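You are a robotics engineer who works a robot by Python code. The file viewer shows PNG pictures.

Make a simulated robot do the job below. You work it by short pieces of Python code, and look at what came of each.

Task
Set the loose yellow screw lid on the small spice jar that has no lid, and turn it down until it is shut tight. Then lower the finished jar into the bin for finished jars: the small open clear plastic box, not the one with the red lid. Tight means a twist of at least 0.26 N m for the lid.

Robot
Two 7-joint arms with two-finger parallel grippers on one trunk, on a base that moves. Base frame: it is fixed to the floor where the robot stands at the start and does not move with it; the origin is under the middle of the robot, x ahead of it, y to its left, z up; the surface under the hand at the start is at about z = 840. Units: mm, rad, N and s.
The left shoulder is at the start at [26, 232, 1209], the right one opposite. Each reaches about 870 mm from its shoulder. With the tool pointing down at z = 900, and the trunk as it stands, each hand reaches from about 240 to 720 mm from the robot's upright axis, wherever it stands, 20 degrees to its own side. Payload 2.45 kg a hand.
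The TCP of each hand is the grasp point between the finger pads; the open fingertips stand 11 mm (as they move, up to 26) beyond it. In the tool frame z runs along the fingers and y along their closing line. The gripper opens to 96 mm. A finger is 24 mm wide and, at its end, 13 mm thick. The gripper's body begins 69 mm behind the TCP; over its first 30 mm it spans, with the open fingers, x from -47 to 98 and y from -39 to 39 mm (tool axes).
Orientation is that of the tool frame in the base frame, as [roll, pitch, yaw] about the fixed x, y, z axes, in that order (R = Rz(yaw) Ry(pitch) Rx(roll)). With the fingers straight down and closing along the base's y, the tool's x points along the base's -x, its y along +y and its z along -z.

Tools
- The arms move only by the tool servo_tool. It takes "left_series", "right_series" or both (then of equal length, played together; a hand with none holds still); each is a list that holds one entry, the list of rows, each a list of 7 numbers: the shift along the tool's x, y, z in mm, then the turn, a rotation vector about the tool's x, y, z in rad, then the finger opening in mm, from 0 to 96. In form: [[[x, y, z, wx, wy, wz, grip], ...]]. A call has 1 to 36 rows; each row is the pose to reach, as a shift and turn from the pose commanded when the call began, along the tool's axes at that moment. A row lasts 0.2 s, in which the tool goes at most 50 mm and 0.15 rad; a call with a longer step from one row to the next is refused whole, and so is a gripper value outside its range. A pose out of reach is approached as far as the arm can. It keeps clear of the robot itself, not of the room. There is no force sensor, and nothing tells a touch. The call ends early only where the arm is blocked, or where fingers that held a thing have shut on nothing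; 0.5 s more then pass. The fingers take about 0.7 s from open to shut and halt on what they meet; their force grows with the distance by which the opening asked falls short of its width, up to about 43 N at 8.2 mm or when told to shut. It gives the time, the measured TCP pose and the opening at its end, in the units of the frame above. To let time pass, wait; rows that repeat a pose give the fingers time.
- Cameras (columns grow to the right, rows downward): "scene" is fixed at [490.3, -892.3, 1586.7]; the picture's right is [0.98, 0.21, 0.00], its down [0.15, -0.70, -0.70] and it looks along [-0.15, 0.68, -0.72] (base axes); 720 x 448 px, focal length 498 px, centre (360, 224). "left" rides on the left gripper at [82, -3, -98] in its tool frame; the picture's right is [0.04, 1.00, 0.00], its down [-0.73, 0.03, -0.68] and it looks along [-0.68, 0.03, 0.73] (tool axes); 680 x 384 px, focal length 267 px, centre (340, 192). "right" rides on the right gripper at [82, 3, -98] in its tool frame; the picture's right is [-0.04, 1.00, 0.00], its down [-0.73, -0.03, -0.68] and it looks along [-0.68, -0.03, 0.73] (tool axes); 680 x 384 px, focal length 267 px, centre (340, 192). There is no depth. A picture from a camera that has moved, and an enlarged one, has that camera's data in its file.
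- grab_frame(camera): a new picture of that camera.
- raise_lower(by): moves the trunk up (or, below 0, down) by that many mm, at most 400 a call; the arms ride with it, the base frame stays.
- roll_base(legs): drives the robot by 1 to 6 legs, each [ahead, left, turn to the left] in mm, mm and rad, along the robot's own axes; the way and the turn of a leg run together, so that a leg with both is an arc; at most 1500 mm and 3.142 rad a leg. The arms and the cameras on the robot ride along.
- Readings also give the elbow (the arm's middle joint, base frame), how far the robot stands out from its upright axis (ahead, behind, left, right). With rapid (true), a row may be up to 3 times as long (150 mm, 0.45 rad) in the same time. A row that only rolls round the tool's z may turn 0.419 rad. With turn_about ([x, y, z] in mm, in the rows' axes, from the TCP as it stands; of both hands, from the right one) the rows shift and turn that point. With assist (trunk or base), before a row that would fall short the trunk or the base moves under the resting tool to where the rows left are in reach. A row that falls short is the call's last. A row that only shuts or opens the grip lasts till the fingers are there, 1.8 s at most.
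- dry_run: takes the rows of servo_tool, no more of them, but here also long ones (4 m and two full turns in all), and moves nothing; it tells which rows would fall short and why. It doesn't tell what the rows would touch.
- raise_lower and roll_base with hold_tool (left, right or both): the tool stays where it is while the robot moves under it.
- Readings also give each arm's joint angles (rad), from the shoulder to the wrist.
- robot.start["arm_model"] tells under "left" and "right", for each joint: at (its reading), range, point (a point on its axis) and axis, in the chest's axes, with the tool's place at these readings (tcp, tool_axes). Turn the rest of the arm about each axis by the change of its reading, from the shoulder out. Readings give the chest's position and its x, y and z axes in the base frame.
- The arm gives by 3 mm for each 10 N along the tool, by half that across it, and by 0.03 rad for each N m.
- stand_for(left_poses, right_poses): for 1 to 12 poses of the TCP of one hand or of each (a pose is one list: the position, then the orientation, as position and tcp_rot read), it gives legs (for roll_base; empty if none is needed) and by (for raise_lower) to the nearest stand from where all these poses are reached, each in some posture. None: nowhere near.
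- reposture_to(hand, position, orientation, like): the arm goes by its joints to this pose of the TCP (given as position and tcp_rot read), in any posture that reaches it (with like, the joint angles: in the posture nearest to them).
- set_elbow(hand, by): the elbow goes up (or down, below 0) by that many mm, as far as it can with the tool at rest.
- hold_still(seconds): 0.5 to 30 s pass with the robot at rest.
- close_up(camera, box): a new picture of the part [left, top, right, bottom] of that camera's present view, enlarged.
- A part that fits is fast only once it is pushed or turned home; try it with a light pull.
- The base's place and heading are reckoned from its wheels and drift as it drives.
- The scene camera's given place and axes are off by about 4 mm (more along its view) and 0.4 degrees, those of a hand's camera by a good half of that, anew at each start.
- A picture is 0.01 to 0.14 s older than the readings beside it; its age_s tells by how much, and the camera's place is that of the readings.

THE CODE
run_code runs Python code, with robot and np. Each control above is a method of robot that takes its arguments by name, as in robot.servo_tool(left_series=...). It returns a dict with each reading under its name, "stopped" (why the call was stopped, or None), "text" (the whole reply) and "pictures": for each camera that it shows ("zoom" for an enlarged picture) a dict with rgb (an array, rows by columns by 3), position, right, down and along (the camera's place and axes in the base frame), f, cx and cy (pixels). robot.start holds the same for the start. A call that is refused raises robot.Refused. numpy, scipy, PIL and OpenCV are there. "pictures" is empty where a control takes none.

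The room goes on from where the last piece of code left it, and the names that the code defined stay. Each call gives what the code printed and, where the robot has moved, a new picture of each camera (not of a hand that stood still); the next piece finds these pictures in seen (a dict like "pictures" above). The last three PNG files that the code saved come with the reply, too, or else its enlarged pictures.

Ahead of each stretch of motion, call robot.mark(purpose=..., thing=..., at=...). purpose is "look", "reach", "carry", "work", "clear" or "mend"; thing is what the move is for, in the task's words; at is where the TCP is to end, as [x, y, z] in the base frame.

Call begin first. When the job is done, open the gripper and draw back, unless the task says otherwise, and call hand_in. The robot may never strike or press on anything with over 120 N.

Request:
begin()

```text
The code runs in /workdir/runs/start0.
time_s: 0.0
left_position: [510.2, 371.8, 1153.3]
left_tcp_rot: [-3.141, -0.002, -3.14]
left_grip_width: 96.2
left_joint angles: [1.803, 0.984, -1.417, 1.504, -1.475, 1.899, -2.597]
left_elbow: [233.4, 503.6, 1256.9]
right_position: [317.4, -418.2, 1144.9]
right_tcp_rot: [3.141, 0.002, 3.141]
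right_grip_width: 96.1
right_joint angles: [1.096, 1.499, -0.567, 2.142, -1.316, 2.005, -2.461]
right_elbow: [72.3, -574.1, 1213.1]
trunk travel left (down, up): [-377.0, 190.0]
robot x, y, heading: [0.7, 0.3, 0.0]
stands out: [562.0, 276.0, 571.0, 645.0]
chest position: [8.8, -0.8, 1209.1]
chest axes: [[0.9995, 0.0, -0.0307], [0.0, 1.0, 0.0005], [0.0307, -0.0005, 0.9995]]
at 0 s; pictures: scene, right, left
```

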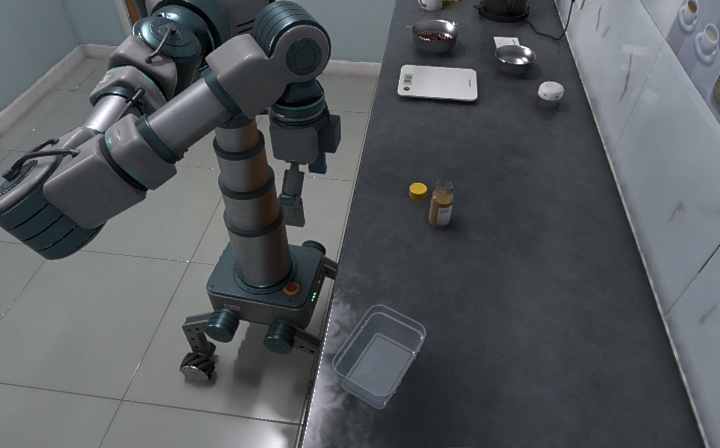

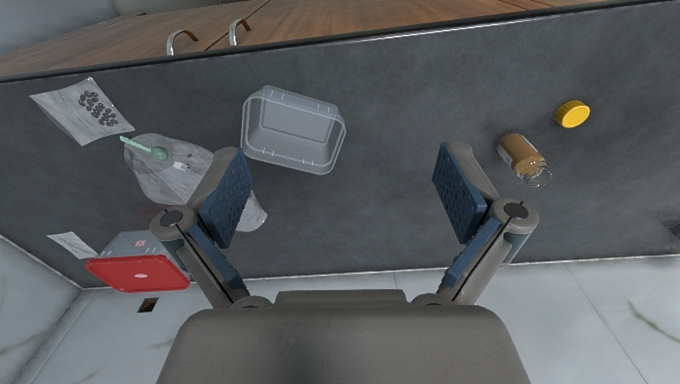

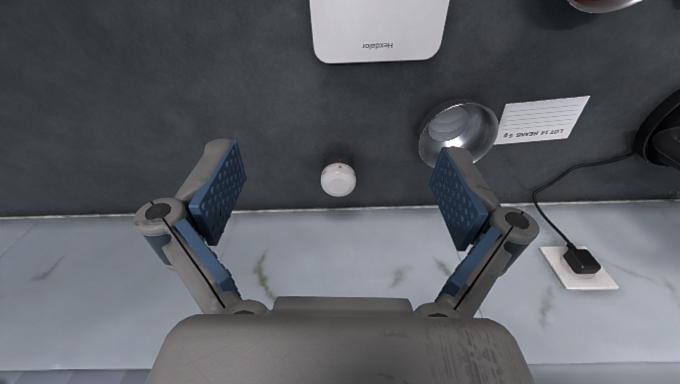

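```python
import json
s=robot.start
for k,v in s.items():
    if k not in('pictures',): print(k, v)
for k,p in s['pictures'].items(): print(k,{a:b for a,b in p.items() if a!='rgb'})
z1=robot.close_up(camera='scene',box=[390,165,480,240])
z2=robot.close_up(camera='right',box=[480,85,610,200])
z3=robot.close_up(camera='scene',box=[310,290,450,420])
for z in (z1,z2,z3):
    for k,p in z['pictures'].items(): print(k,p['rgb'].shape,{a:b for a,b in p.items() if a!='rgb'})
```

```text
stopped None
text time_s: 0.0
left_position: [510.2, 371.8, 1153.3]
left_tcp_rot: [-3.141, -0.002, -3.14]
left_grip_width: 96.2
left_joint angles: [1.803, 0.984, -1.417, 1.504, -1.475, 1.899, -2.597]
left_elbow: [233.4, 503.6, 1256.9]
right_position: [317.4, -418.2, 1144.9]
right_tcp_rot: [3.141, 0.002, 3.141]
right_grip_width: 96.1
right_joint angles: [1.096, 1.499, -0.567, 2.142, -1.316, 2.005, -2.461]
right_elbow: [72.3, -574.1, 1213.1]
trunk travel left (down, up): [-377.0, 190.0]
robot x, y, heading: [0.7, 0.3, 0.0]
stands out: [562.0, 276.0, 571.0, 645.0]
chest position: [8.8, -0.8, 1209.1]
chest axes: [[0.9995, 0.0, -0.0307], [0.0, 1.0, 0.0005], [0.0307, -0.0005, 0.9995]]
time_s 0.0
left_position [510.2, 371.8, 1153.3]
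left_tcp_rot [-3.141, -0.002, -3.14]
left_grip_width 96.2
left_joint angles [1.803, 0.984, -1.417, 1.504, -1.475, 1.899, -2.597]
left_elbow [233.4, 503.6, 1256.9]
right_position [317.4, -418.2, 1144.9]
right_tcp_rot [3.141, 0.002, 3.141]
right_grip_width 96.1
right_joint angles [1.096, 1.499, -0.567, 2.142, -1.316, 2.005, -2.461]
right_elbow [72.3, -574.1, 1213.1]
trunk travel left (down, up) [-377.0, 190.0]
robot x, y, heading [0.7, 0.3, 0.0]
stands out [562.0, 276.0, 571.0, 645.0]
chest position [8.8, -0.8, 1209.1]
chest axes [[0.9995, 0.0, -0.0307], [0.0, 1.0, 0.0005], [0.0307, -0.0005, 0.9995]]
arm_model {'left': {'at': [1.80293, 0.98489, -1.41721, 1.5043, -1.47533, 1.89857, -2.59635], 'range': [[-1.15192, 2.96706], [-0.40143, 2.56563], [-2.56563, 2.56563], [0.03491, 2.51327], [-2.86234, 2.86234], [-2.00713, 2.00713], [-3.00197, 3.00197]], 'point': [[16.2, 162.0, 1.1], [16.2, 233.0, 1.1], [71.6, 318.8, 14.3], [224.0, 502.3, 55.5], [319.8, 479.1, 94.1], [492.0, 373.6, 169.2], [493.8, 373.5, 114.2]], 'axis': [[0.0, -1.0, 0.0005], [-0.2331, 0.0005, 0.9725], [-0.5377, -0.8333, -0.1285], [0.3542, -0.085, -0.9313], [-0.7992, 0.4897, -0.3487], [0.5172, 0.8557, 0.0163], [-0.0328, 0.0008, 0.9995]], 'slides': [False, False, False, False, False, False, False], 'tcp': [498.8, 373.4, -37.3], 'tool_axes': [[-0.9995, -0.0014, -0.0328], [-0.0013, 1.0, -0.0009], [0.0328, -0.0008, -0.9995]]}, 'right': {'at': [1.09537, 1.49924, -0.56758, 2.14187, -1.31545, 2.00556, -2.46022], 'range': [[-1.15192, 2.96706], [-0.40143, 2.56563], [-2.56563, 2.56563], [0.03491, 2.51327], [-2.86234, 2.86234], [-2.00713, 2.00713], [-3.00197, 3.00197]], 'point': [[16.2, -160.8, 1.3], [16.2, -231.8, 1.3], [22.8, -334.5, -2.0], [64.2, -573.0, 5.7], [150.0, -539.9, 58.2], [298.6, -416.7, 153.8], [300.5, -416.8,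 98.9]], 'axis': [[0.0, -1.0, 0.0005], [-0.4549, -0.0004, -0.8905], [0.0636, -0.9975, -0.032], [-0.5044, -0.0598, 0.8614], [0.6901, 0.5717, 0.4438], [-0.6296, 0.7766, -0.0214], [0.033, -0.0008, -0.9995]], 'slides': [False, False, False, False, False, False, False], 'tcp': [305.5, -416.9, -52.7], 'tool_axes': [[-0.9995, -0.0001, -0.033], [0.0, 1.0, -0.0008], [0.033, -0.0008, -0.9995]]}}
scene {'position': array([ 490.3, -892.3, 1586.7]), 'right': array([0.9774, 0.2113, 0.    ]), 'down': array([ 0.1513, -0.7   , -0.6979]), 'along': array([-0.1475,  0.6821, -0.7162]), 'f': 497.9, 'cx': 360.0, 'cy': 224.0, 'age_s': 0.121}
right {'position': array([ 233.8, -415.9, 1240.8]), 'right': array([3.930e-02, 9.992e-01, 2.000e-04]), 'down': array([ 0.7336, -0.0289,  0.679 ]), 'along': array([ 0.6784, -0.0264, -0.7341]), 'f': 267.0, 'cx': 340.0, 'cy': 192.0, 'age_s': 0.115}
left {'position': array([ 428.9,  369.8, 1250.8]), 'right': array([-0.0423,  0.9991,  0.0013]), 'down': array([0.734 , 0.0302, 0.6784]), 'along': array([ 0.6777,  0.0296, -0.7347]), 'f': 267.0, 'cx': 340.0, 'cy': 192.0, 'age_s': 0.112}
zoom (448, 720, 3) {'position': array([ 490.3, -892.3, 1586.7]), 'right': array([0.9774, 0.2113, 0.    ]), 'down': array([ 0.1513, -0.7   , -0.6979]), 'along': array([-0.1475,  0.6821, -0.7162]), 'f': 2974.1, 'cx': -88.0, 'cy': 352.4, 'age_s': 0.121}
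zoom (384, 680, 3) {'position': array([ 233.8, -415.9, 1240.8]), 'right': array([3.930e-02, 9.992e-01, 2.000e-04]), 'down': array([ 0.7336, -0.0289,  0.679 ]), 'along': array([ 0.6784, -0.0264, -0.7341]), 'f': 891.6, 'cx': -344.5, 'cy': 357.3, 'age_s': 0.115}
zoom (448, 720, 3) {'position': array([ 490.3, -892.3, 1586.7]), 'right': array([0.9774, 0.2113, 0.    ]), 'down': array([ 0.1513, -0.7   , -0.6979]), 'along': array([-0.1475,  0.6821, -0.7162]), 'f': 1715.8, 'cx': 291.1, 'cy': -227.4, 'age_s': 0.121}
at 0 s; pictures: 002_zoom.png, 003_zoom.png, 004_zoom.png
```

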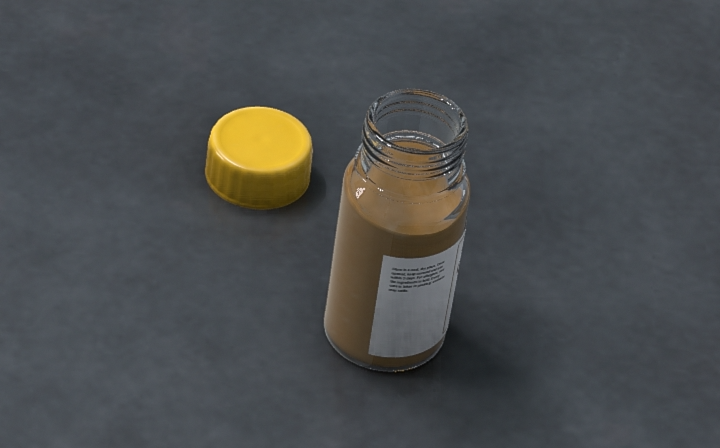

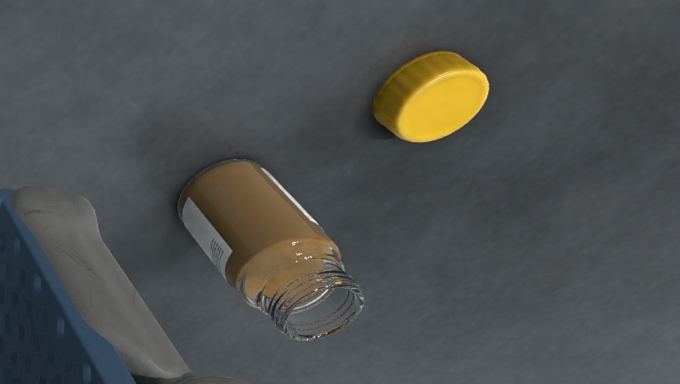

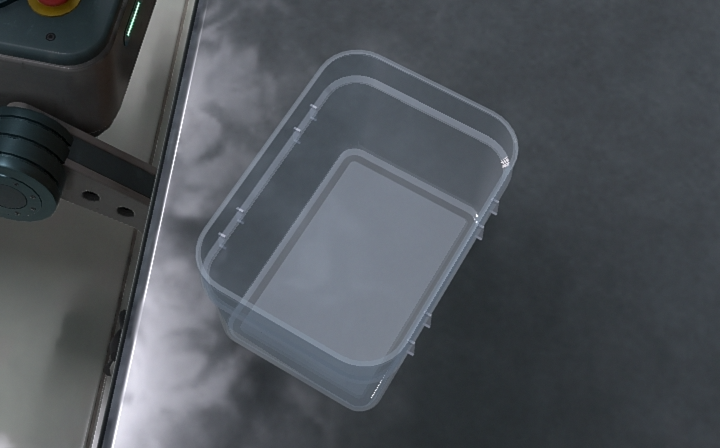

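```python
from scipy.spatial.transform import Rotation as Rot
from PIL import Image, ImageDraw
import cv2
def ray(p,u,v):
    d=np.array(p['along'])+np.array(p['right'])*(u-p['cx'])/p['f']+np.array(p['down'])*(v-p['cy'])/p['f']
    return np.array(p['position'],float),d/np.linalg.norm(d)
def onz(p,u,v,z):
    o,d=ray(p,u,v); return o+d*(z-o[2])/d[2]
def tri(*obs):
    A=np.zeros((3,3));b=np.zeros(3);R=[]
    for p,u,v in obs:
        o,d=ray(p,u,v);M=np.eye(3)-np.outer(d,d);A+=M;b+=M@o;R.append((o,M))
    x=np.linalg.solve(A,b)
    return x,[float(np.linalg.norm(M@(x-o))) for o,M in R]
def proj(p,X):
    X=np.atleast_2d(X)-np.array(p['position']);z=X@np.array(p['along'])
    return np.c_[p['cx']+p['f']*(X@np.array(p['right']))/z,p['cy']+p['f']*(X@np.array(p['down']))/z]
P1=z1['pictures']['zoom'];P2=z2['pictures']['zoom'];P3=z3['pictures']['zoom']
print('lid top',tri((P1,260.5,137.5),(P2,442,105)))
print('jar mouth',tri((P1,416,119),(P2,322,312)))
print('jar base',tri((P1,385,330),(P2,222,198)))
def big(p,box,name,k=3):
    im=Image.fromarray(p['rgb']).crop(box); im=im.resize((im.width*k,im.height*k),Image.LANCZOS); im.save(name)
big(P1,(180,70,500,390),'a.png');big(P2,(160,30,510,360),'b.png')
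```

```text
lid top (array([442.42358278, -60.03032543, 856.99356333]), [1.4156561429999972, 1.4156561430000327])
jar mouth (array([ 496.62298183, -133.38101124,  938.57451463]), [1.0710681126467074, 1.0710681126467352])
jar base (array([ 498.32608794, -133.28294697,  842.16595407]), [2.92651671997537, 2.926516719975418])
at 0 s; pictures: a.png, b.png
```

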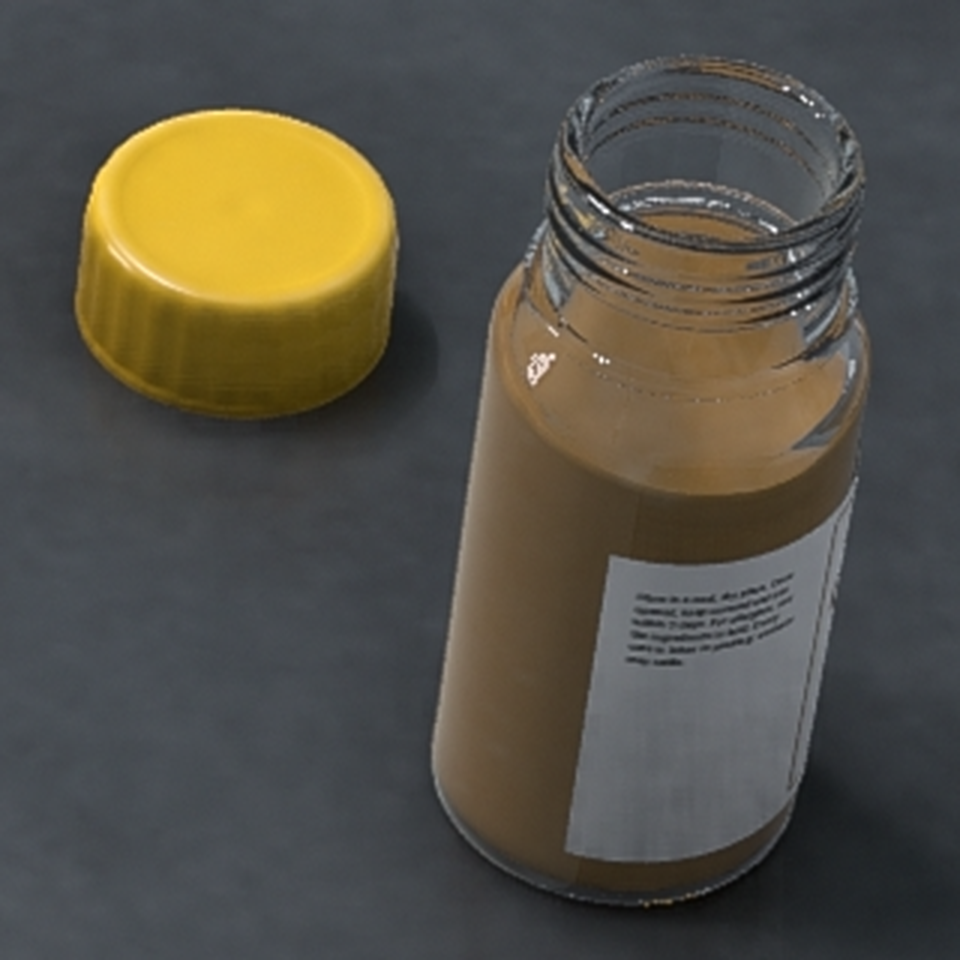

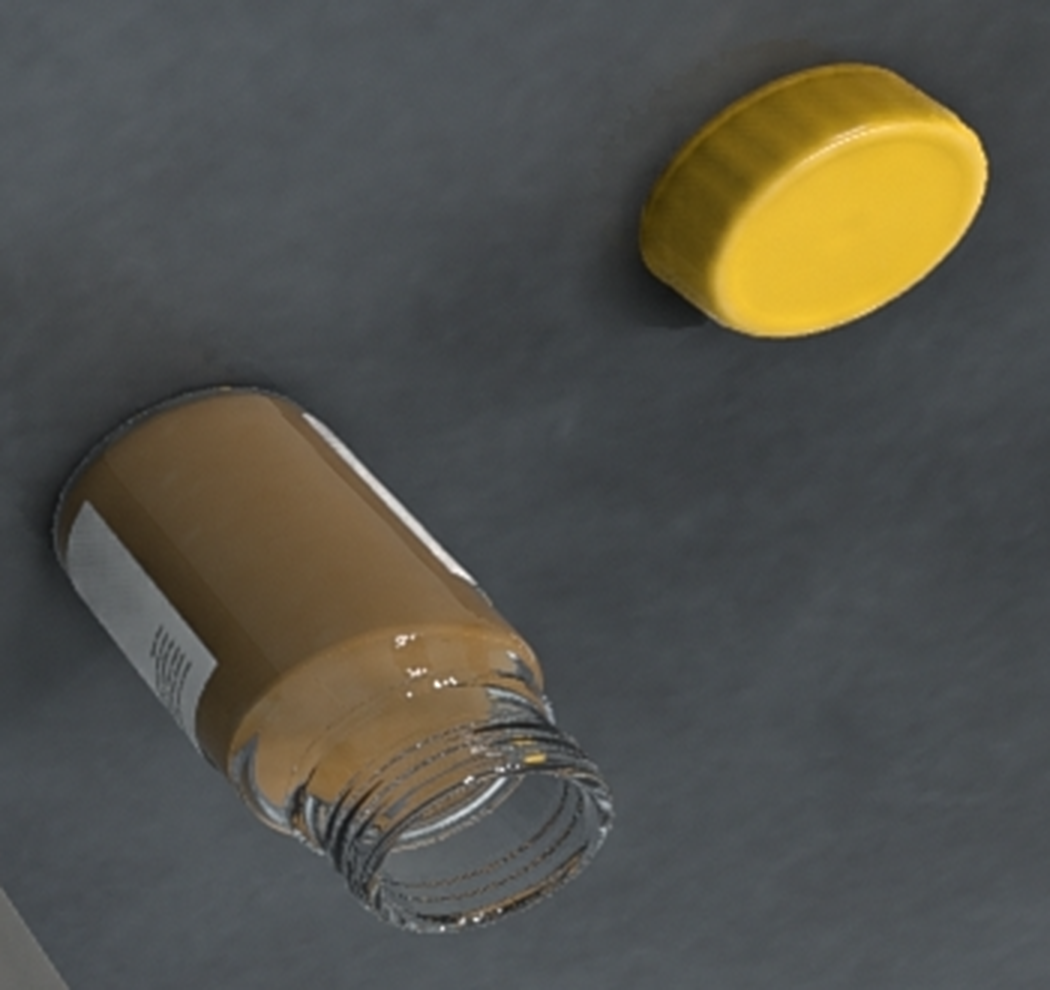

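```python
z4=robot.close_up(camera='scene',box=[230,70,390,235])
P4=z4['pictures']['zoom']
z5=robot.close_up(camera='right',box=[225,75,365,185])
P5=z5['pictures']['zoom']
def RR(rpy): return Rot.from_euler('xyz',rpy).as_matrix()
def draw(p,curves,name,k=2,box=None):
    im=Image.fromarray(p['rgb']).resize((p['rgb'].shape[1]*k,p['rgb'].shape[0]*k),Image.LANCZOS);d=ImageDraw.Draw(im)
    for X,c in curves:
        uv=proj(p,X)*k
        if len(uv)==1: d.ellipse([uv[0,0]-2,uv[0,1]-2,uv[0,0]+2,uv[0,1]+2],fill=c)
        else: d.line([tuple(a) for a in uv],fill=c,width=1)
    if box: im=im.crop([b*k for b in box])
    im.save(name)
def circ(c,r,n=73):
    t=np.linspace(0,2*np.pi,n);return np.array(c)+np.c_[r*np.cos(t),r*np.sin(t),0*t]
def boxl(x0,x1,y0,y1,z0,z1):
    return np.array([[x0,y0,z0],[x1,y0,z0],[x1,y1,z0],[x0,y1,z0],[x0,y0,z0],[x0,y0,z1],[x1,y0,z1],[x1,y0,z0],[x1,y0,z1],[x1,y1,z1],[x1,y1,z0],[x1,y1,z1],[x0,y1,z1],[x0,y1,z0],[x0,y1,z1],[x0,y0,z1]],float)
Rr=RR(s['right_tcp_rot']);pr=np.array(s['right_position'])
draw(P4,[(pr+boxl(-47,98,-39,39,-69,-99)@Rr.T,'red'),(pr+np.array([[82,3,-98]])@Rr.T,'yellow'),(pr[None],'lime')],'a.png')
cs=[(circ([442.4,-60,857],19.3),'red'),(circ([442.4,-60,840],19.5),'red'),(circ([496.6,-133.4,938.6],16.5),'red'),(circ([496.6,-133.4,841],22),'red'),(circ([496.6,-133.4,908],22),'red')]
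draw(P1,cs,'b.png',3,(180,70,500,390))
draw(P5,[],'c.png',2)
```

```text
at 0 s; pictures: a.png, b.png, c.png
```

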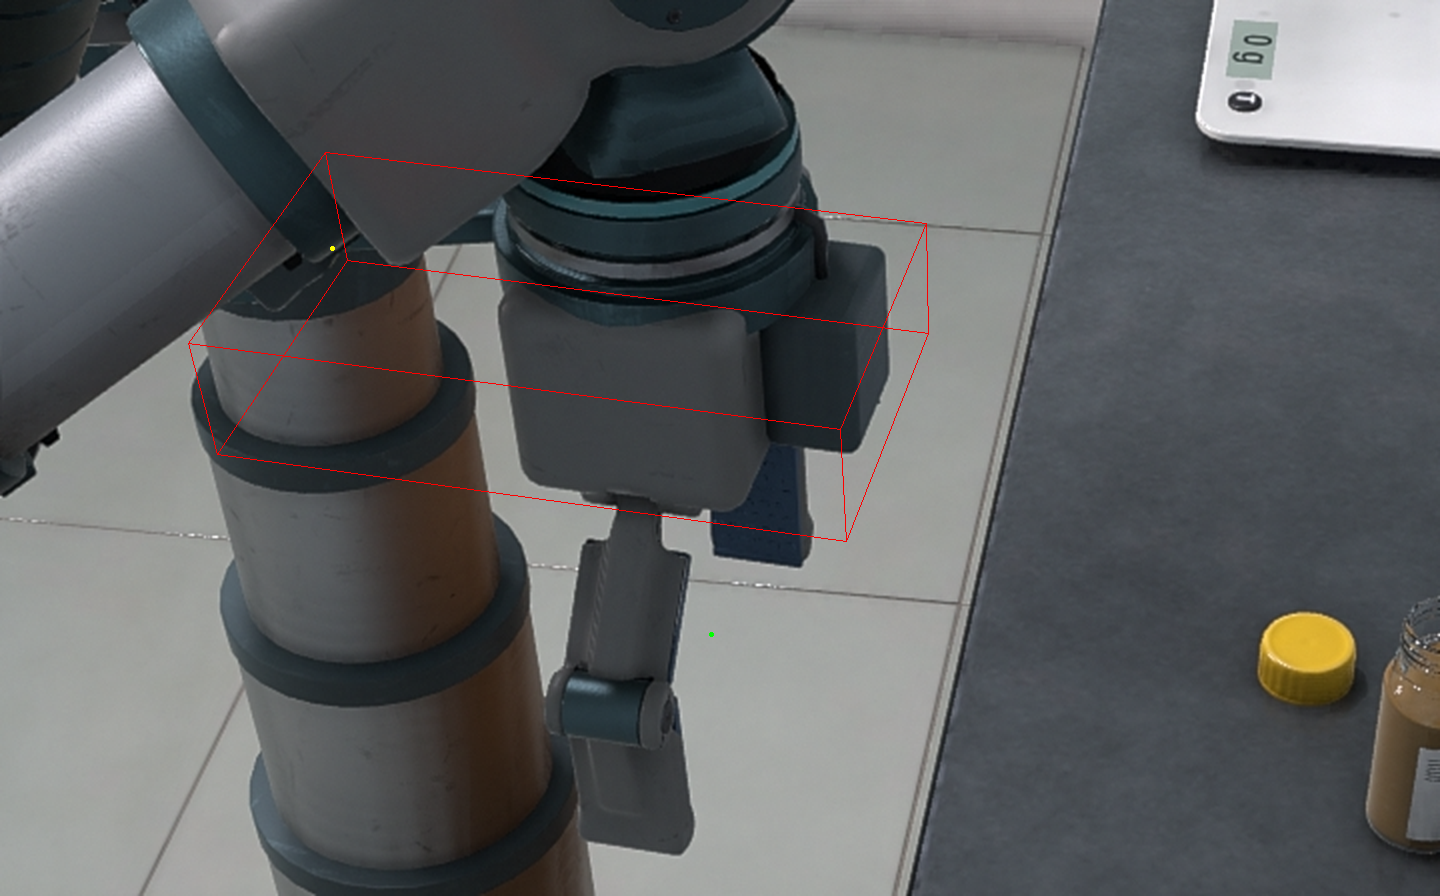

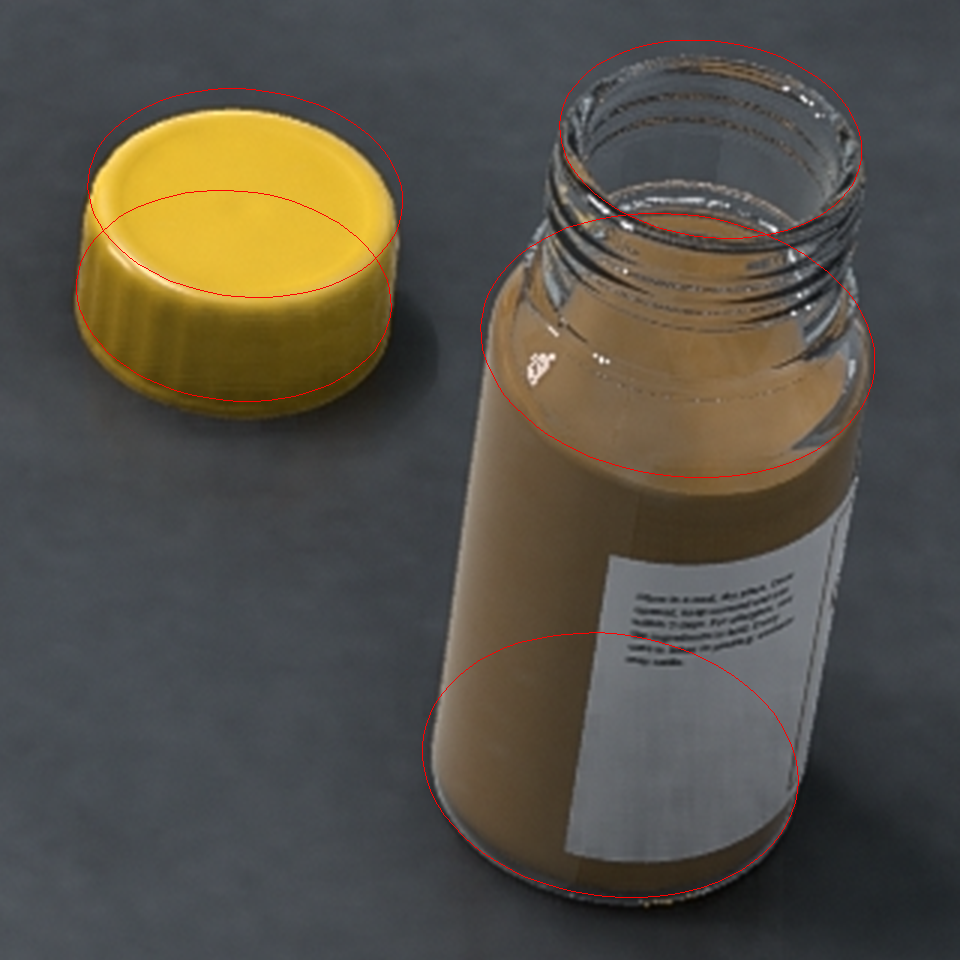

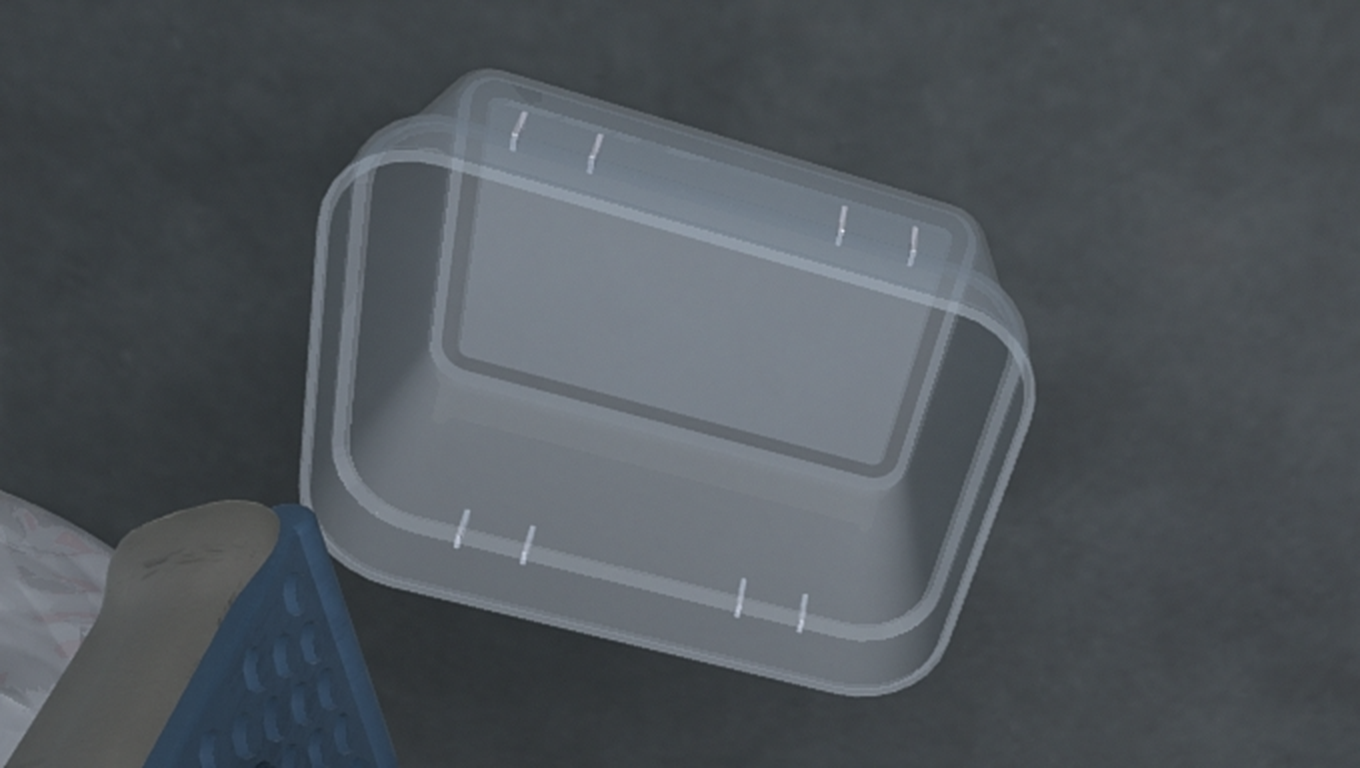

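```python
# bin: ribs and floor corners seen in both views
for nm,a,b in [('floor c1',(354,162),(948/2,228/2)),('floor c2',(467,220),(884/2,466/2)),('floor c4',(243,322),(490/2,96/2)),('rib',(496,207),(803/2,612/2)),('rib',(411,349),(462/2,528/2)),('rib',(313,106),(911/2,258/2)),('rib',(222,236),(515/2,142/2))]:
    print(nm,tri((P3,*a),(P5,*b)))
from scipy.spatial.transform import Slerp
from scipy.interpolate import CubicSpline, PchipInterpolator
np.set_printoptions(precision=3,suppress=True,linewidth=150)
def Rdown(az):  # tool down, camera (tool x) at azimuth az (deg)
    a=np.radians(az);x=np.array([np.cos(a),np.sin(a),0]);z=np.array([0,0,-1.]);return np.c_[x,np.cross(z,x),z]
def Rside(az,pit): # tool z points to azimuth az, pit below the horizon, camera up
    a=np.radians(az);t=np.radians(pit)
    z=np.array([np.cos(a)*np.cos(t),np.sin(a)*np.cos(t),-np.sin(t)]);x=np.array([np.cos(a)*np.sin(t),np.sin(a)*np.sin(t),np.cos(t)])
    return np.c_[x,np.cross(z,x),z]
cmd={h:[np.array(s[h+'_position'],float),RR(s[h+'_tcp_rot']),96.] for h in('left','right')}
last=s
def ease(n,a=0.25):
    t=np.linspace(0,1,2001);v=np.minimum(1,np.minimum(t,1-t)/a);v=0.5-0.5*np.cos(np.pi*v);c=np.cumsum(v);c=(c-c[0])/(c[-1]-c[0])
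    return np.interp(np.arange(1,n+1)/n,t,c)
def bez(pts,u):
    pts=[np.array(p,float) for p in pts];t=np.linspace(0,1,400)[:,None]
    q=[p[None]+0*t for p in pts]
    while len(q)>1:q=[(1-t)*a+t*b for a,b in zip(q[:-1],q[1:])]
    q=q[0];L=np.r_[0,np.cumsum(np.linalg.norm(np.diff(q,axis=0),axis=1))]
    if L[-1]<1e-6: return np.repeat(q[:1],len(u),0)
    return np.c_[[np.interp(u*L[-1],L,q[:,i]) for i in range(3)]].T
def path(h,pts,R1,g1,n,rs=(0,1),gs=(0,1),start=None,a=0.25):
    p0,R0,g0=start or cmd[h];u=ease(n,a);P=bez([p0]+list(pts),u)
    R1=R0 if R1 is None else R1; g1=g0 if g1 is None else g1
    w=Rot.from_matrix(R0.T@R1).as_rotvec()
    f=lambda x,r:float(np.clip((x-r[0])/(r[1]-r[0]),0,1))
    return [[P[i],R0@Rot.from_rotvec(w*f(u[i],rs)).as_matrix(),g0+(g1-g0)*f(u[i],gs)] for i in range(n)]
def torows(h,poses):
    p0,R0,_=cmd[h];rows=[]
    for p,R,g in poses:
        rows.append([float(x) for x in list(R0.T@(p-p0))+list(Rot.from_matrix(R0.T@R).as_rotvec())+[g]])
    return [rows]
def steps(h,poses):
    q=[cmd[h]]+poses
    return max(np.linalg.norm(a[0]-b[0]) for a,b in zip(q,q[1:])),max(Rot.from_matrix(a[1].T@b[1]).magnitude() for a,b in zip(q,q[1:]))
def report(r):
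    print('t',r['time_s'],'stopped',r['stopped'])
    for h in('left','right'):
        p=np.array(r[h+'_position']);R=RR(r[h+'_tcp_rot'])
        print(h,p,'err',p-cmd[h][0],'roterr mrad',1000*Rot.from_matrix(R@cmd[h][1].T).as_rotvec(),'grip',r[h+'_grip_width'],'q',r[h+'_joint angles'],'elbow',r[h+'_elbow'])
def go(left=None,right=None,quiet=False,**kw):
    global last
    a={}
    if left:a['left_series']=torows('left',left)
    if right:a['right_series']=torows('right',right)
    r=robot.servo_tool(**a,**kw)
    if left:cmd['left']=list(left[-1])
    if right:cmd['right']=list(right[-1])
    last=r
    if not quiet or r['stopped']: report(r)
    return r
def dry(left=None,right=None):
    a={}
    if left:a['left_series']=torows('left',left)
    if right:a['right_series']=torows('right',right)
    r=robot.dry_run(**a);print(r['text']);return r
JAR=np.array([496.8,-133.4]);LID=np.array([442.4,-60.0])
RL=Rside(-55,12)
Lg=np.r_[JAR,882]-5*RL[:,2]
Lw=np.array([385,100,945.])
pl=path('left',[[450,260,1100],Lw],RL,76,22,a=0.2)
prr=path('right',[[400,-130,1130],[LID[0],LID[1],1090],[LID[0],LID[1],935]],Rdown(175),62,22)
print(steps('left',pl),steps('right',prr))
d=dry(pl,prr)
pl2=path('left',[Lg-130*RL[:,2],Lg],RL,76,10,start=pl[-1])
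d=dry(pl+pl2)
```

```text
floor c1 (array([ 424.32315676, -434.46185979,  833.73860664]), [0.8654791056553042, 0.8654791056552459])
floor c2 (array([ 485.04945818, -454.70777235,  835.49638555]), [1.943734416847745, 1.9437344168476955])
floor c4 (array([ 389.42514465, -531.59415003,  836.92467171]), [0.030701014726654544, 0.03070101472652619])
rib (array([ 496.94825326, -472.43314615,  881.04005881]), [1.0519644928632388, 1.0519644928633491])
rib (array([ 470.17843261, -548.39148686,  880.55655801]), [1.2883216776557531, 1.288321677655712])
rib (array([ 404.64937406, -440.35793885,  887.22222688]), [1.5903829367575102, 1.5903829367575022])
rib (array([ 378.40532745, -515.65896631,  885.47562055]), [1.6330963258797224, 1.633096325879528])
(np.float64(20.81157341912403), 0.13666907237419898) (np.float64(29.988881249141745), 0.005254514143835427)
every row is in reach
every row is in reach
at 0 s; pictures: scene
```

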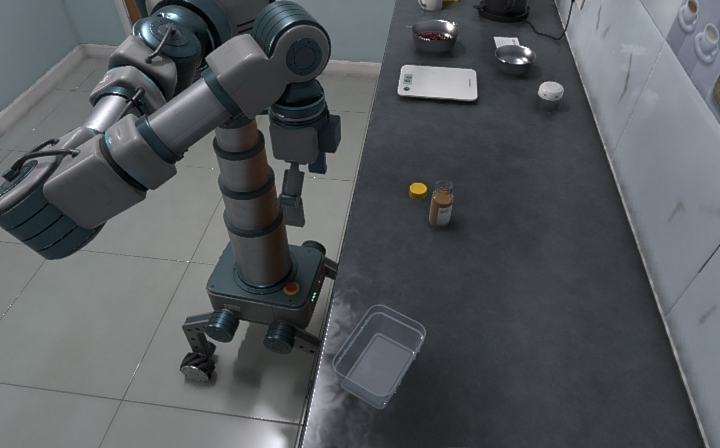

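```python
Lw=np.array([420,95,950.])
pl=path('left',[[450,230,1090],Lw],RL,76,22,a=0.2)
prr=path('right',[[400,-130,1130],[LID[0],LID[1],1080],[LID[0],LID[1],925]],Rdown(175),62,22)
print(steps('left',pl),steps('right',prr))
d=dry(pl,prr)
if 'every row' in d['text']:
    robot.mark(purpose='reach',thing='yellow screw lid',at=[442.4,-60,867])
    r=go(pl,prr)
    print(r['text'])
```

```text
(np.float64(20.331432596179443), 0.13666907237419898) (np.float64(30.30444477970735), 0.005254514143835427)
every row is in reach
t 5.6 stopped None
left [420.5  95.5 951. ] err [0.5 0.5 1. ] roterr mrad [ 1.884 -3.891 -0.925] grip 75.9 q [0.901, 1.122, -1.529, 2.22, -0.876, -0.222, -1.26] elbow [162.2, 526.3, 1098.2]
right [441.3 -60.8 925.6] err [-1.1 -0.8  0.6] roterr mrad [ 0.031  5.016 -0.325] grip 63.2 q [1.41, 0.478, -1.562, 1.824, -1.751, 1.536, -1.707] elbow [339.1, -364.1, 1153.0]
time_s: 5.6
left_position: [420.5, 95.5, 951.0]
left_tcp_rot: [-3.121, -1.362, -0.981]
left_grip_width: 75.9
left_joint angles: [0.901, 1.122, -1.529, 2.22, -0.876, -0.222, -1.26]
left_elbow: [162.2, 526.3, 1098.2]
right_position: [441.3, -60.8, 925.6]
right_tcp_rot: [3.142, -0.005, 3.054]
right_grip_width: 63.2
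right_joint angles: [1.41, 0.478, -1.562, 1.824, -1.751, 1.536, -1.707]
right_elbow: [339.1, -364.1, 1153.0]
left joints allow a turn about the tool's z of: [2.269, -6.283]
right joints allow a turn about the tool's z of: [4.887, -1.222]
trunk travel left (down, up): [-377.0, 190.0]
robot x, y, heading: [0.7, 0.3, 0.0]
stands out: [490.0, 276.0, 596.0, 421.0]
chest position: [10.1, 1.7, 1209.1]
chest axes: [[0.9995, 0.0, -0.031], [0.0, 1.0, -0.0012], [0.031, 0.0012, 0.9995]]
at 6 s; pictures: scene, right, left
```

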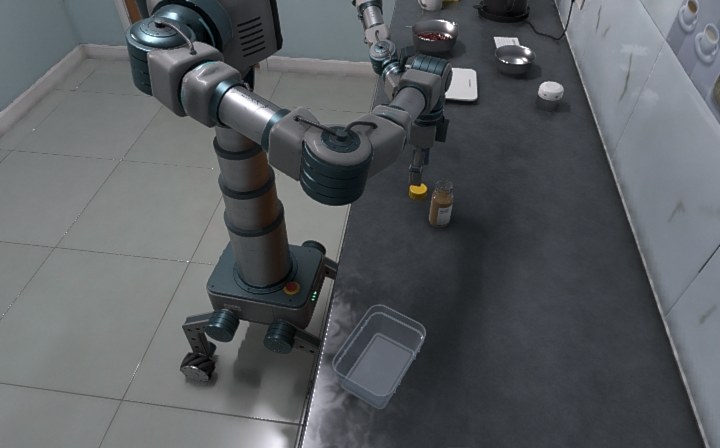

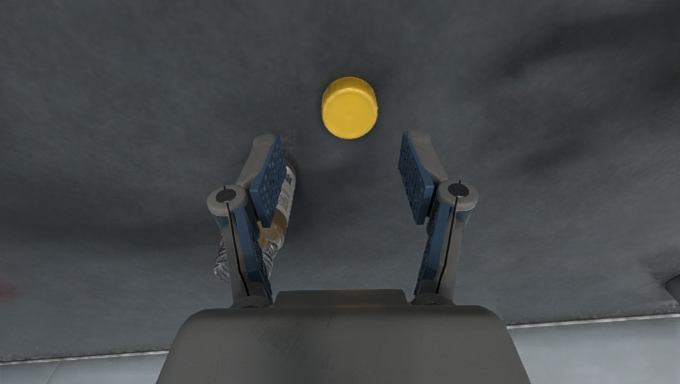

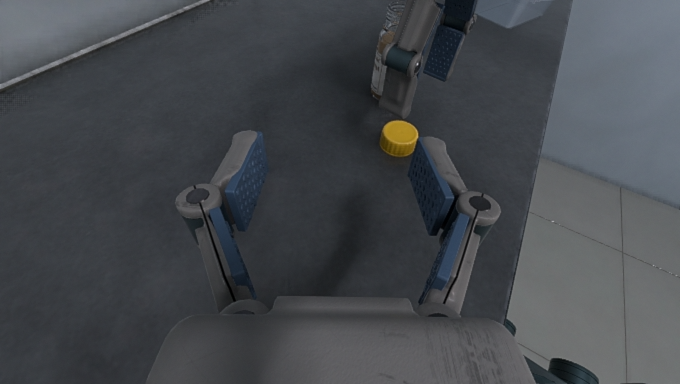

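```python
def zoom(c,box): return robot.close_up(camera=c,box=box)['pictures']['zoom']
A=zoom('right',[279,68,421,148]);B=zoom('left',[341,106,454,170]);
from scipy.optimize import least_squares
from scipy.spatial import ConvexHull
def ymask(p):
    im=p['rgb'].astype(float);yv=(im[...,0]+im[...,1])/2-im[...,2]
    hsv=cv2.cvtColor(p['rgb'],cv2.COLOR_RGB2HSV)
    m=((hsv[...,0]>=19)&(hsv[...,0]<36)&(hsv[...,1]>130)&(yv>25)).astype(np.uint8)
    m=cv2.morphologyEx(m,cv2.MORPH_OPEN,np.ones((3,3)))
    return m
def ycont(p):
    c,_=cv2.findContours(ymask(p),cv2.RETR_EXTERNAL,cv2.CHAIN_APPROX_NONE);return max(c,key=cv2.contourArea)[:,0].astype(float)+0.5
def hull_d(p,X,pts):
    e=ConvexHull(proj(p,X)).equations;return (pts@e[:,:2].T+e[:,2]).max(1)
def lidm(x,y,z,r,h,f=1.5):
    return np.vstack([circ([x,y,z],r),circ([x,y,z+h-f],r-0.3),circ([x,y,z+h-0.3*f],r-0.3-0.3*f),circ([x,y,z+h],r-0.3-f)])
def fitlid(views,x0):
    cs=[ycont(p)[::3] for p in views]
    def res(v): return np.concatenate([(hull_d(p,lidm(*v),c)+0.5)*np.linalg.norm(np.array(p['position'])-v[:3])/p['f'] for p,c in zip(views,cs)])
    o=least_squares(res,x0,loss='soft_l1',f_scale=0.5);return o.x,np.sqrt(np.mean(o.fun**2))
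x0=[442,-60,840,19.5,17]
for nm,v in [('AB',[A,B]),('A,P2',[A,P2]),('A,P1',[A,P1]),('all',[A,B,P1,P2])]: print(nm,*fitlid(v,x0))
for nm,p in [('A',A),('B',B),('P1',P1),('P2',P2)]:
    c=ycont(p)
    o=least_squares(lambda v:hull_d(p,lidm(v[0],v[1],840,v[2],v[3]),c)+0.5,[442,-60,19.5,17]);print(nm,o.x,np.sqrt(np.mean(o.fun**2)))
C=zoom('scene',[340,30,500,240])
```

```text
AB [440.64  -52.674 843.133  18.828  16.407] 1.9103972194119292
A,P2 [444.273 -52.812 834.49   19.73   15.932] 1.6157500662530242
A,P1 [444.366 -52.902 831.757  19.609  17.854] 1.009331041266303
all [444.286 -55.684 838.625  19.68   16.704] 2.539575450530857
A [440.984 -52.655  18.852  16.796] 0.7995865982809454
B [445.112 -56.615  19.462  17.948] 0.8536762616643166
P1 [442.565 -63.508  19.163  17.234] 0.5692437637659497
P2 [444.131 -57.726  19.323  17.042] 0.48643383290768705
at 6 s; pictures: 013_zoom.png, 014_zoom.png, 015_zoom.png
```

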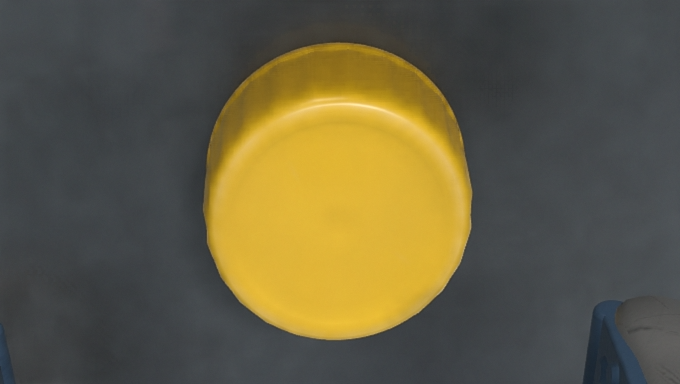

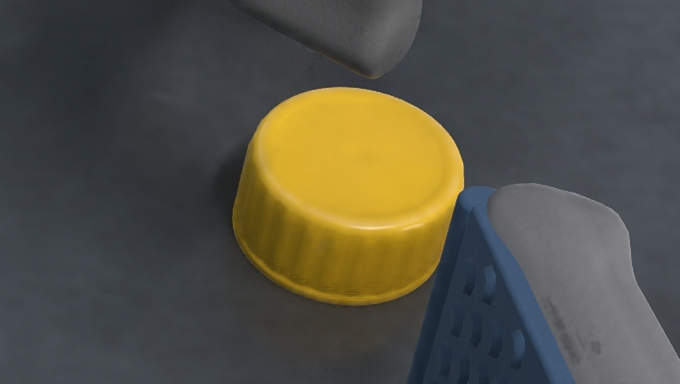

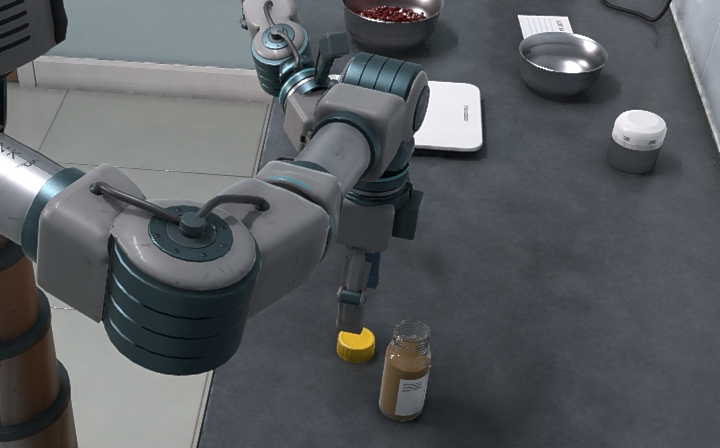

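```python
S1={k:v for k,v in seen.items()}
st1=dict(last)
F1=zoom('right',[160,125,355,235]);F2=zoom('right',[335,122,530,232])
big(F1,(140,0,480,384),'a.png',3);big(F2,(200,0,540,384),'b.png',3)
Rr=RR(last['right_tcp_rot']);pr=np.array(last['right_position'])
print(Rr.T@(F1['position']-pr),Rr.T@F1['right'],Rr.T@F1['down'],Rr.T@F1['along'])
Rl=RR(last['left_tcp_rot']);pl_=np.array(last['left_position'])
print(Rl.T@(B['position']-pl_),Rl.T@B['right'],Rl.T@B['down'],Rl.T@B['along'])
```

```text
[ 83.412   4.724 -95.286] [-0.039  0.999 -0.001] [-0.734 -0.029 -0.679] [-0.678 -0.025  0.734]
[ 81.807  -3.48  -98.704] [ 0.041  0.999 -0.   ] [-0.735  0.03  -0.678] [-0.677  0.028  0.735]
at 6 s; pictures: a.png, b.png
```

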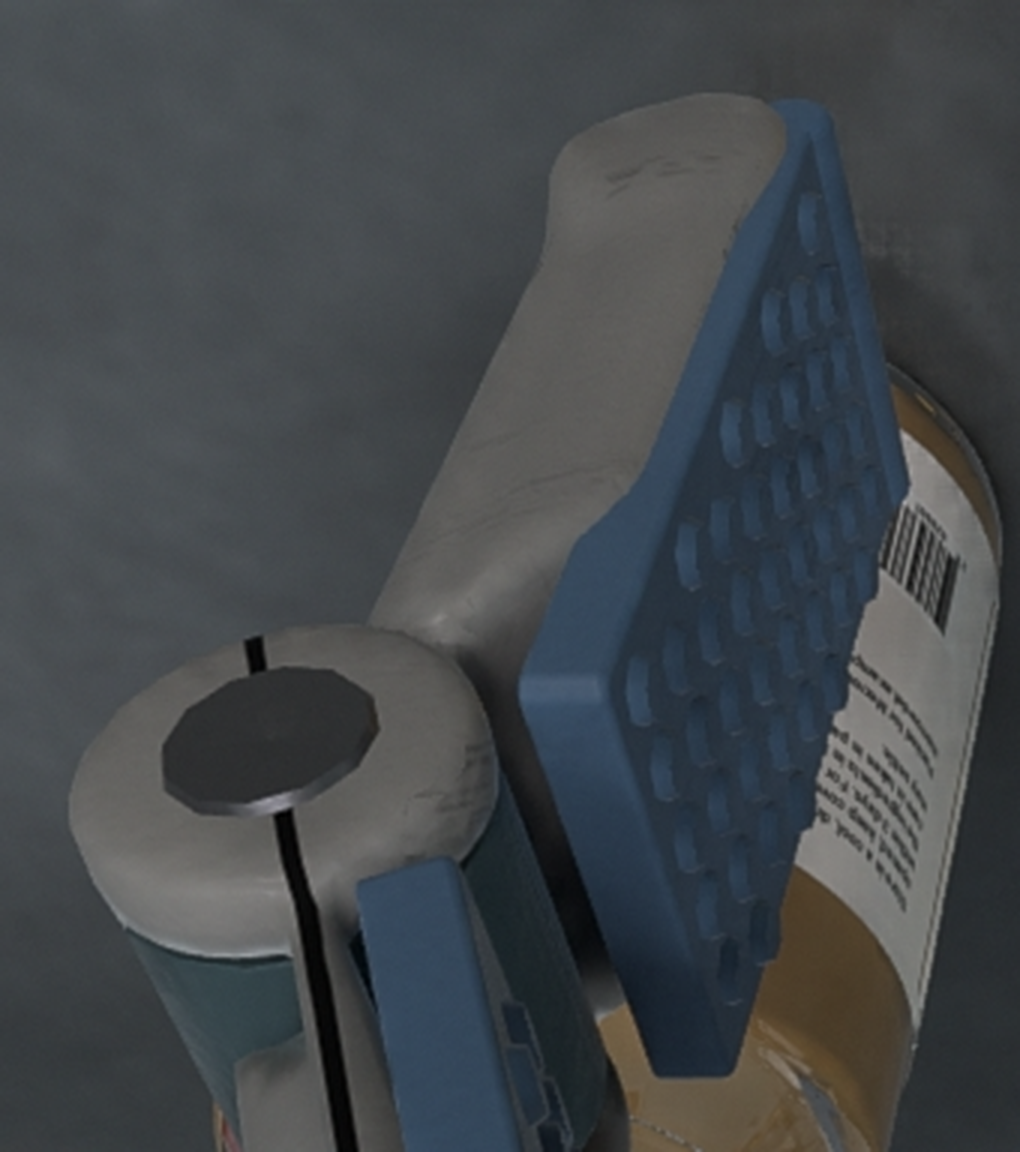

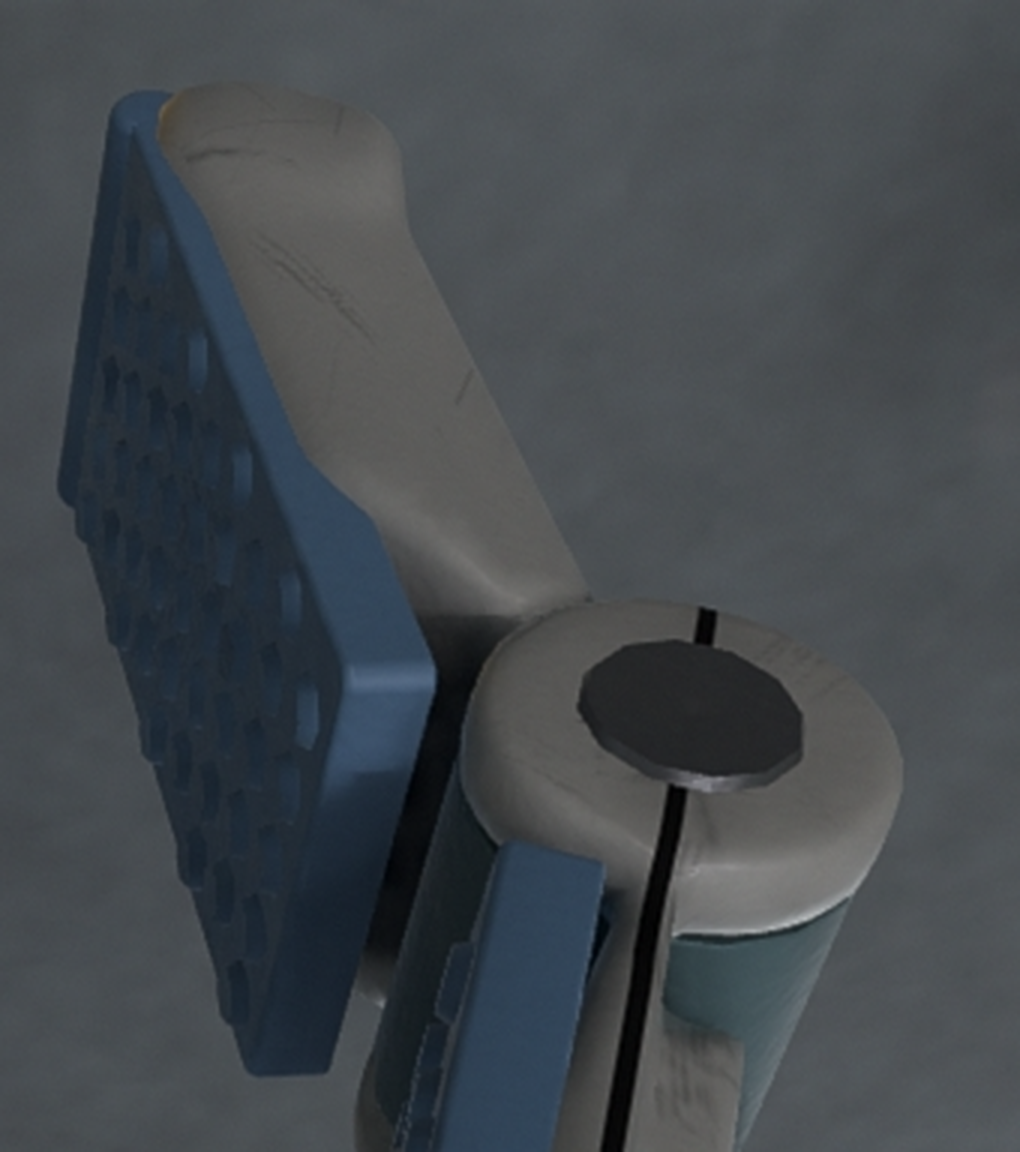

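```python
def intool(p,st,h):
    R=RR(st[h+'_tcp_rot']);t=np.array(st[h+'_position']);q=dict(p)
    q['position']=R.T@(p['position']-t)
    for k in('right','down','along'):q[k]=R.T@p[k]
    return q
def onplane(p,u,v,i,val):
    o,d=ray(p,u,v);return o+d*(val-o[i])/d[i]
T1=intool(F1,st1,'right');T2=intool(F2,st1,'right')
print(intool(s['pictures']['right'],s,'right')['position'],intool(s['pictures']['left'],s,'left')['position'])
pairsR={'pin':((270,735),(691,708)),'tipnear':((811,135),(134,128)),'tipfar':((907,492),(59,494)),'basenear':((607,686),(345,677)),'basefar':((734,1075),(250,1073)),'basenear_out':((521,688),(434,676)),'basefar_out':((655,1076),(328,1072))}
def mirror(p):
    q=dict(p)
    for k in('position','right','down','along'):q[k]=np.array(p[k])*[1,-1,1]
    return q
for k,(a,b) in pairsR.items():
    a=(140+a[0]/3,a[1]/3);b=(200+b[0]/3,b[1]/3)
    print(k,onplane(T1,*a,1,-31.6),onplane(T2,*b,1,31.6),tri((mirror(T1),*a),(T2,*b)))
G1=zoom('left',[130,125,335,241]);G2=zoom('left',[350,128,555,244])
big(G1,(140,0,480,384),'a.png',3);big(G2,(180,0,520,384),'b.png',3)
```

```text
[ 83.409   2.307 -96.066] [ 81.498  -1.928 -97.336]
pin [ 29.59  -31.6   -36.977] [ 39.099  31.6   -47.716] (array([-59.594,  91.612,  58.935]), [0.48339483299403035, 0.4833948329940099])
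tipnear [  8.607 -31.6    30.036] [20.155 31.6   10.05 ] (array([-76.256,  72.674, 171.401]), [0.4158845857498625, 0.4158845857498755])
tipfar [-17.237 -31.6    33.099] [-3.005 31.6   14.381] (array([-108.705,   64.534,  149.146]), [0.3883553733051069, 0.3883553733050901])
basenear [ 10.834 -31.6   -14.396] [ 21.705  31.6   -27.074] (array([-65.436,  69.652,  69.929]), [0.4554973991361363, 0.45549739913617904])
basefar [-12.515 -31.6   -14.713] [  1.759  31.6   -27.012] (array([-109.24 ,   68.176,   66.164]), [0.2804994224795019, 0.28049942247950643])
basenear_out [ 17.067 -31.6   -21.314] [ 27.647  31.6   -33.714] (array([-64.851,  76.302,  69.217]), [0.5417820876137589, 0.5417820876137388])
basefar_out [ -3.904 -31.6   -21.889] [  9.699  31.6   -33.697] (array([-102.732,   72.647,   60.713]), [0.36127166355224416, 0.3612716635522198])
at 6 s; pictures: a.png, b.png
```

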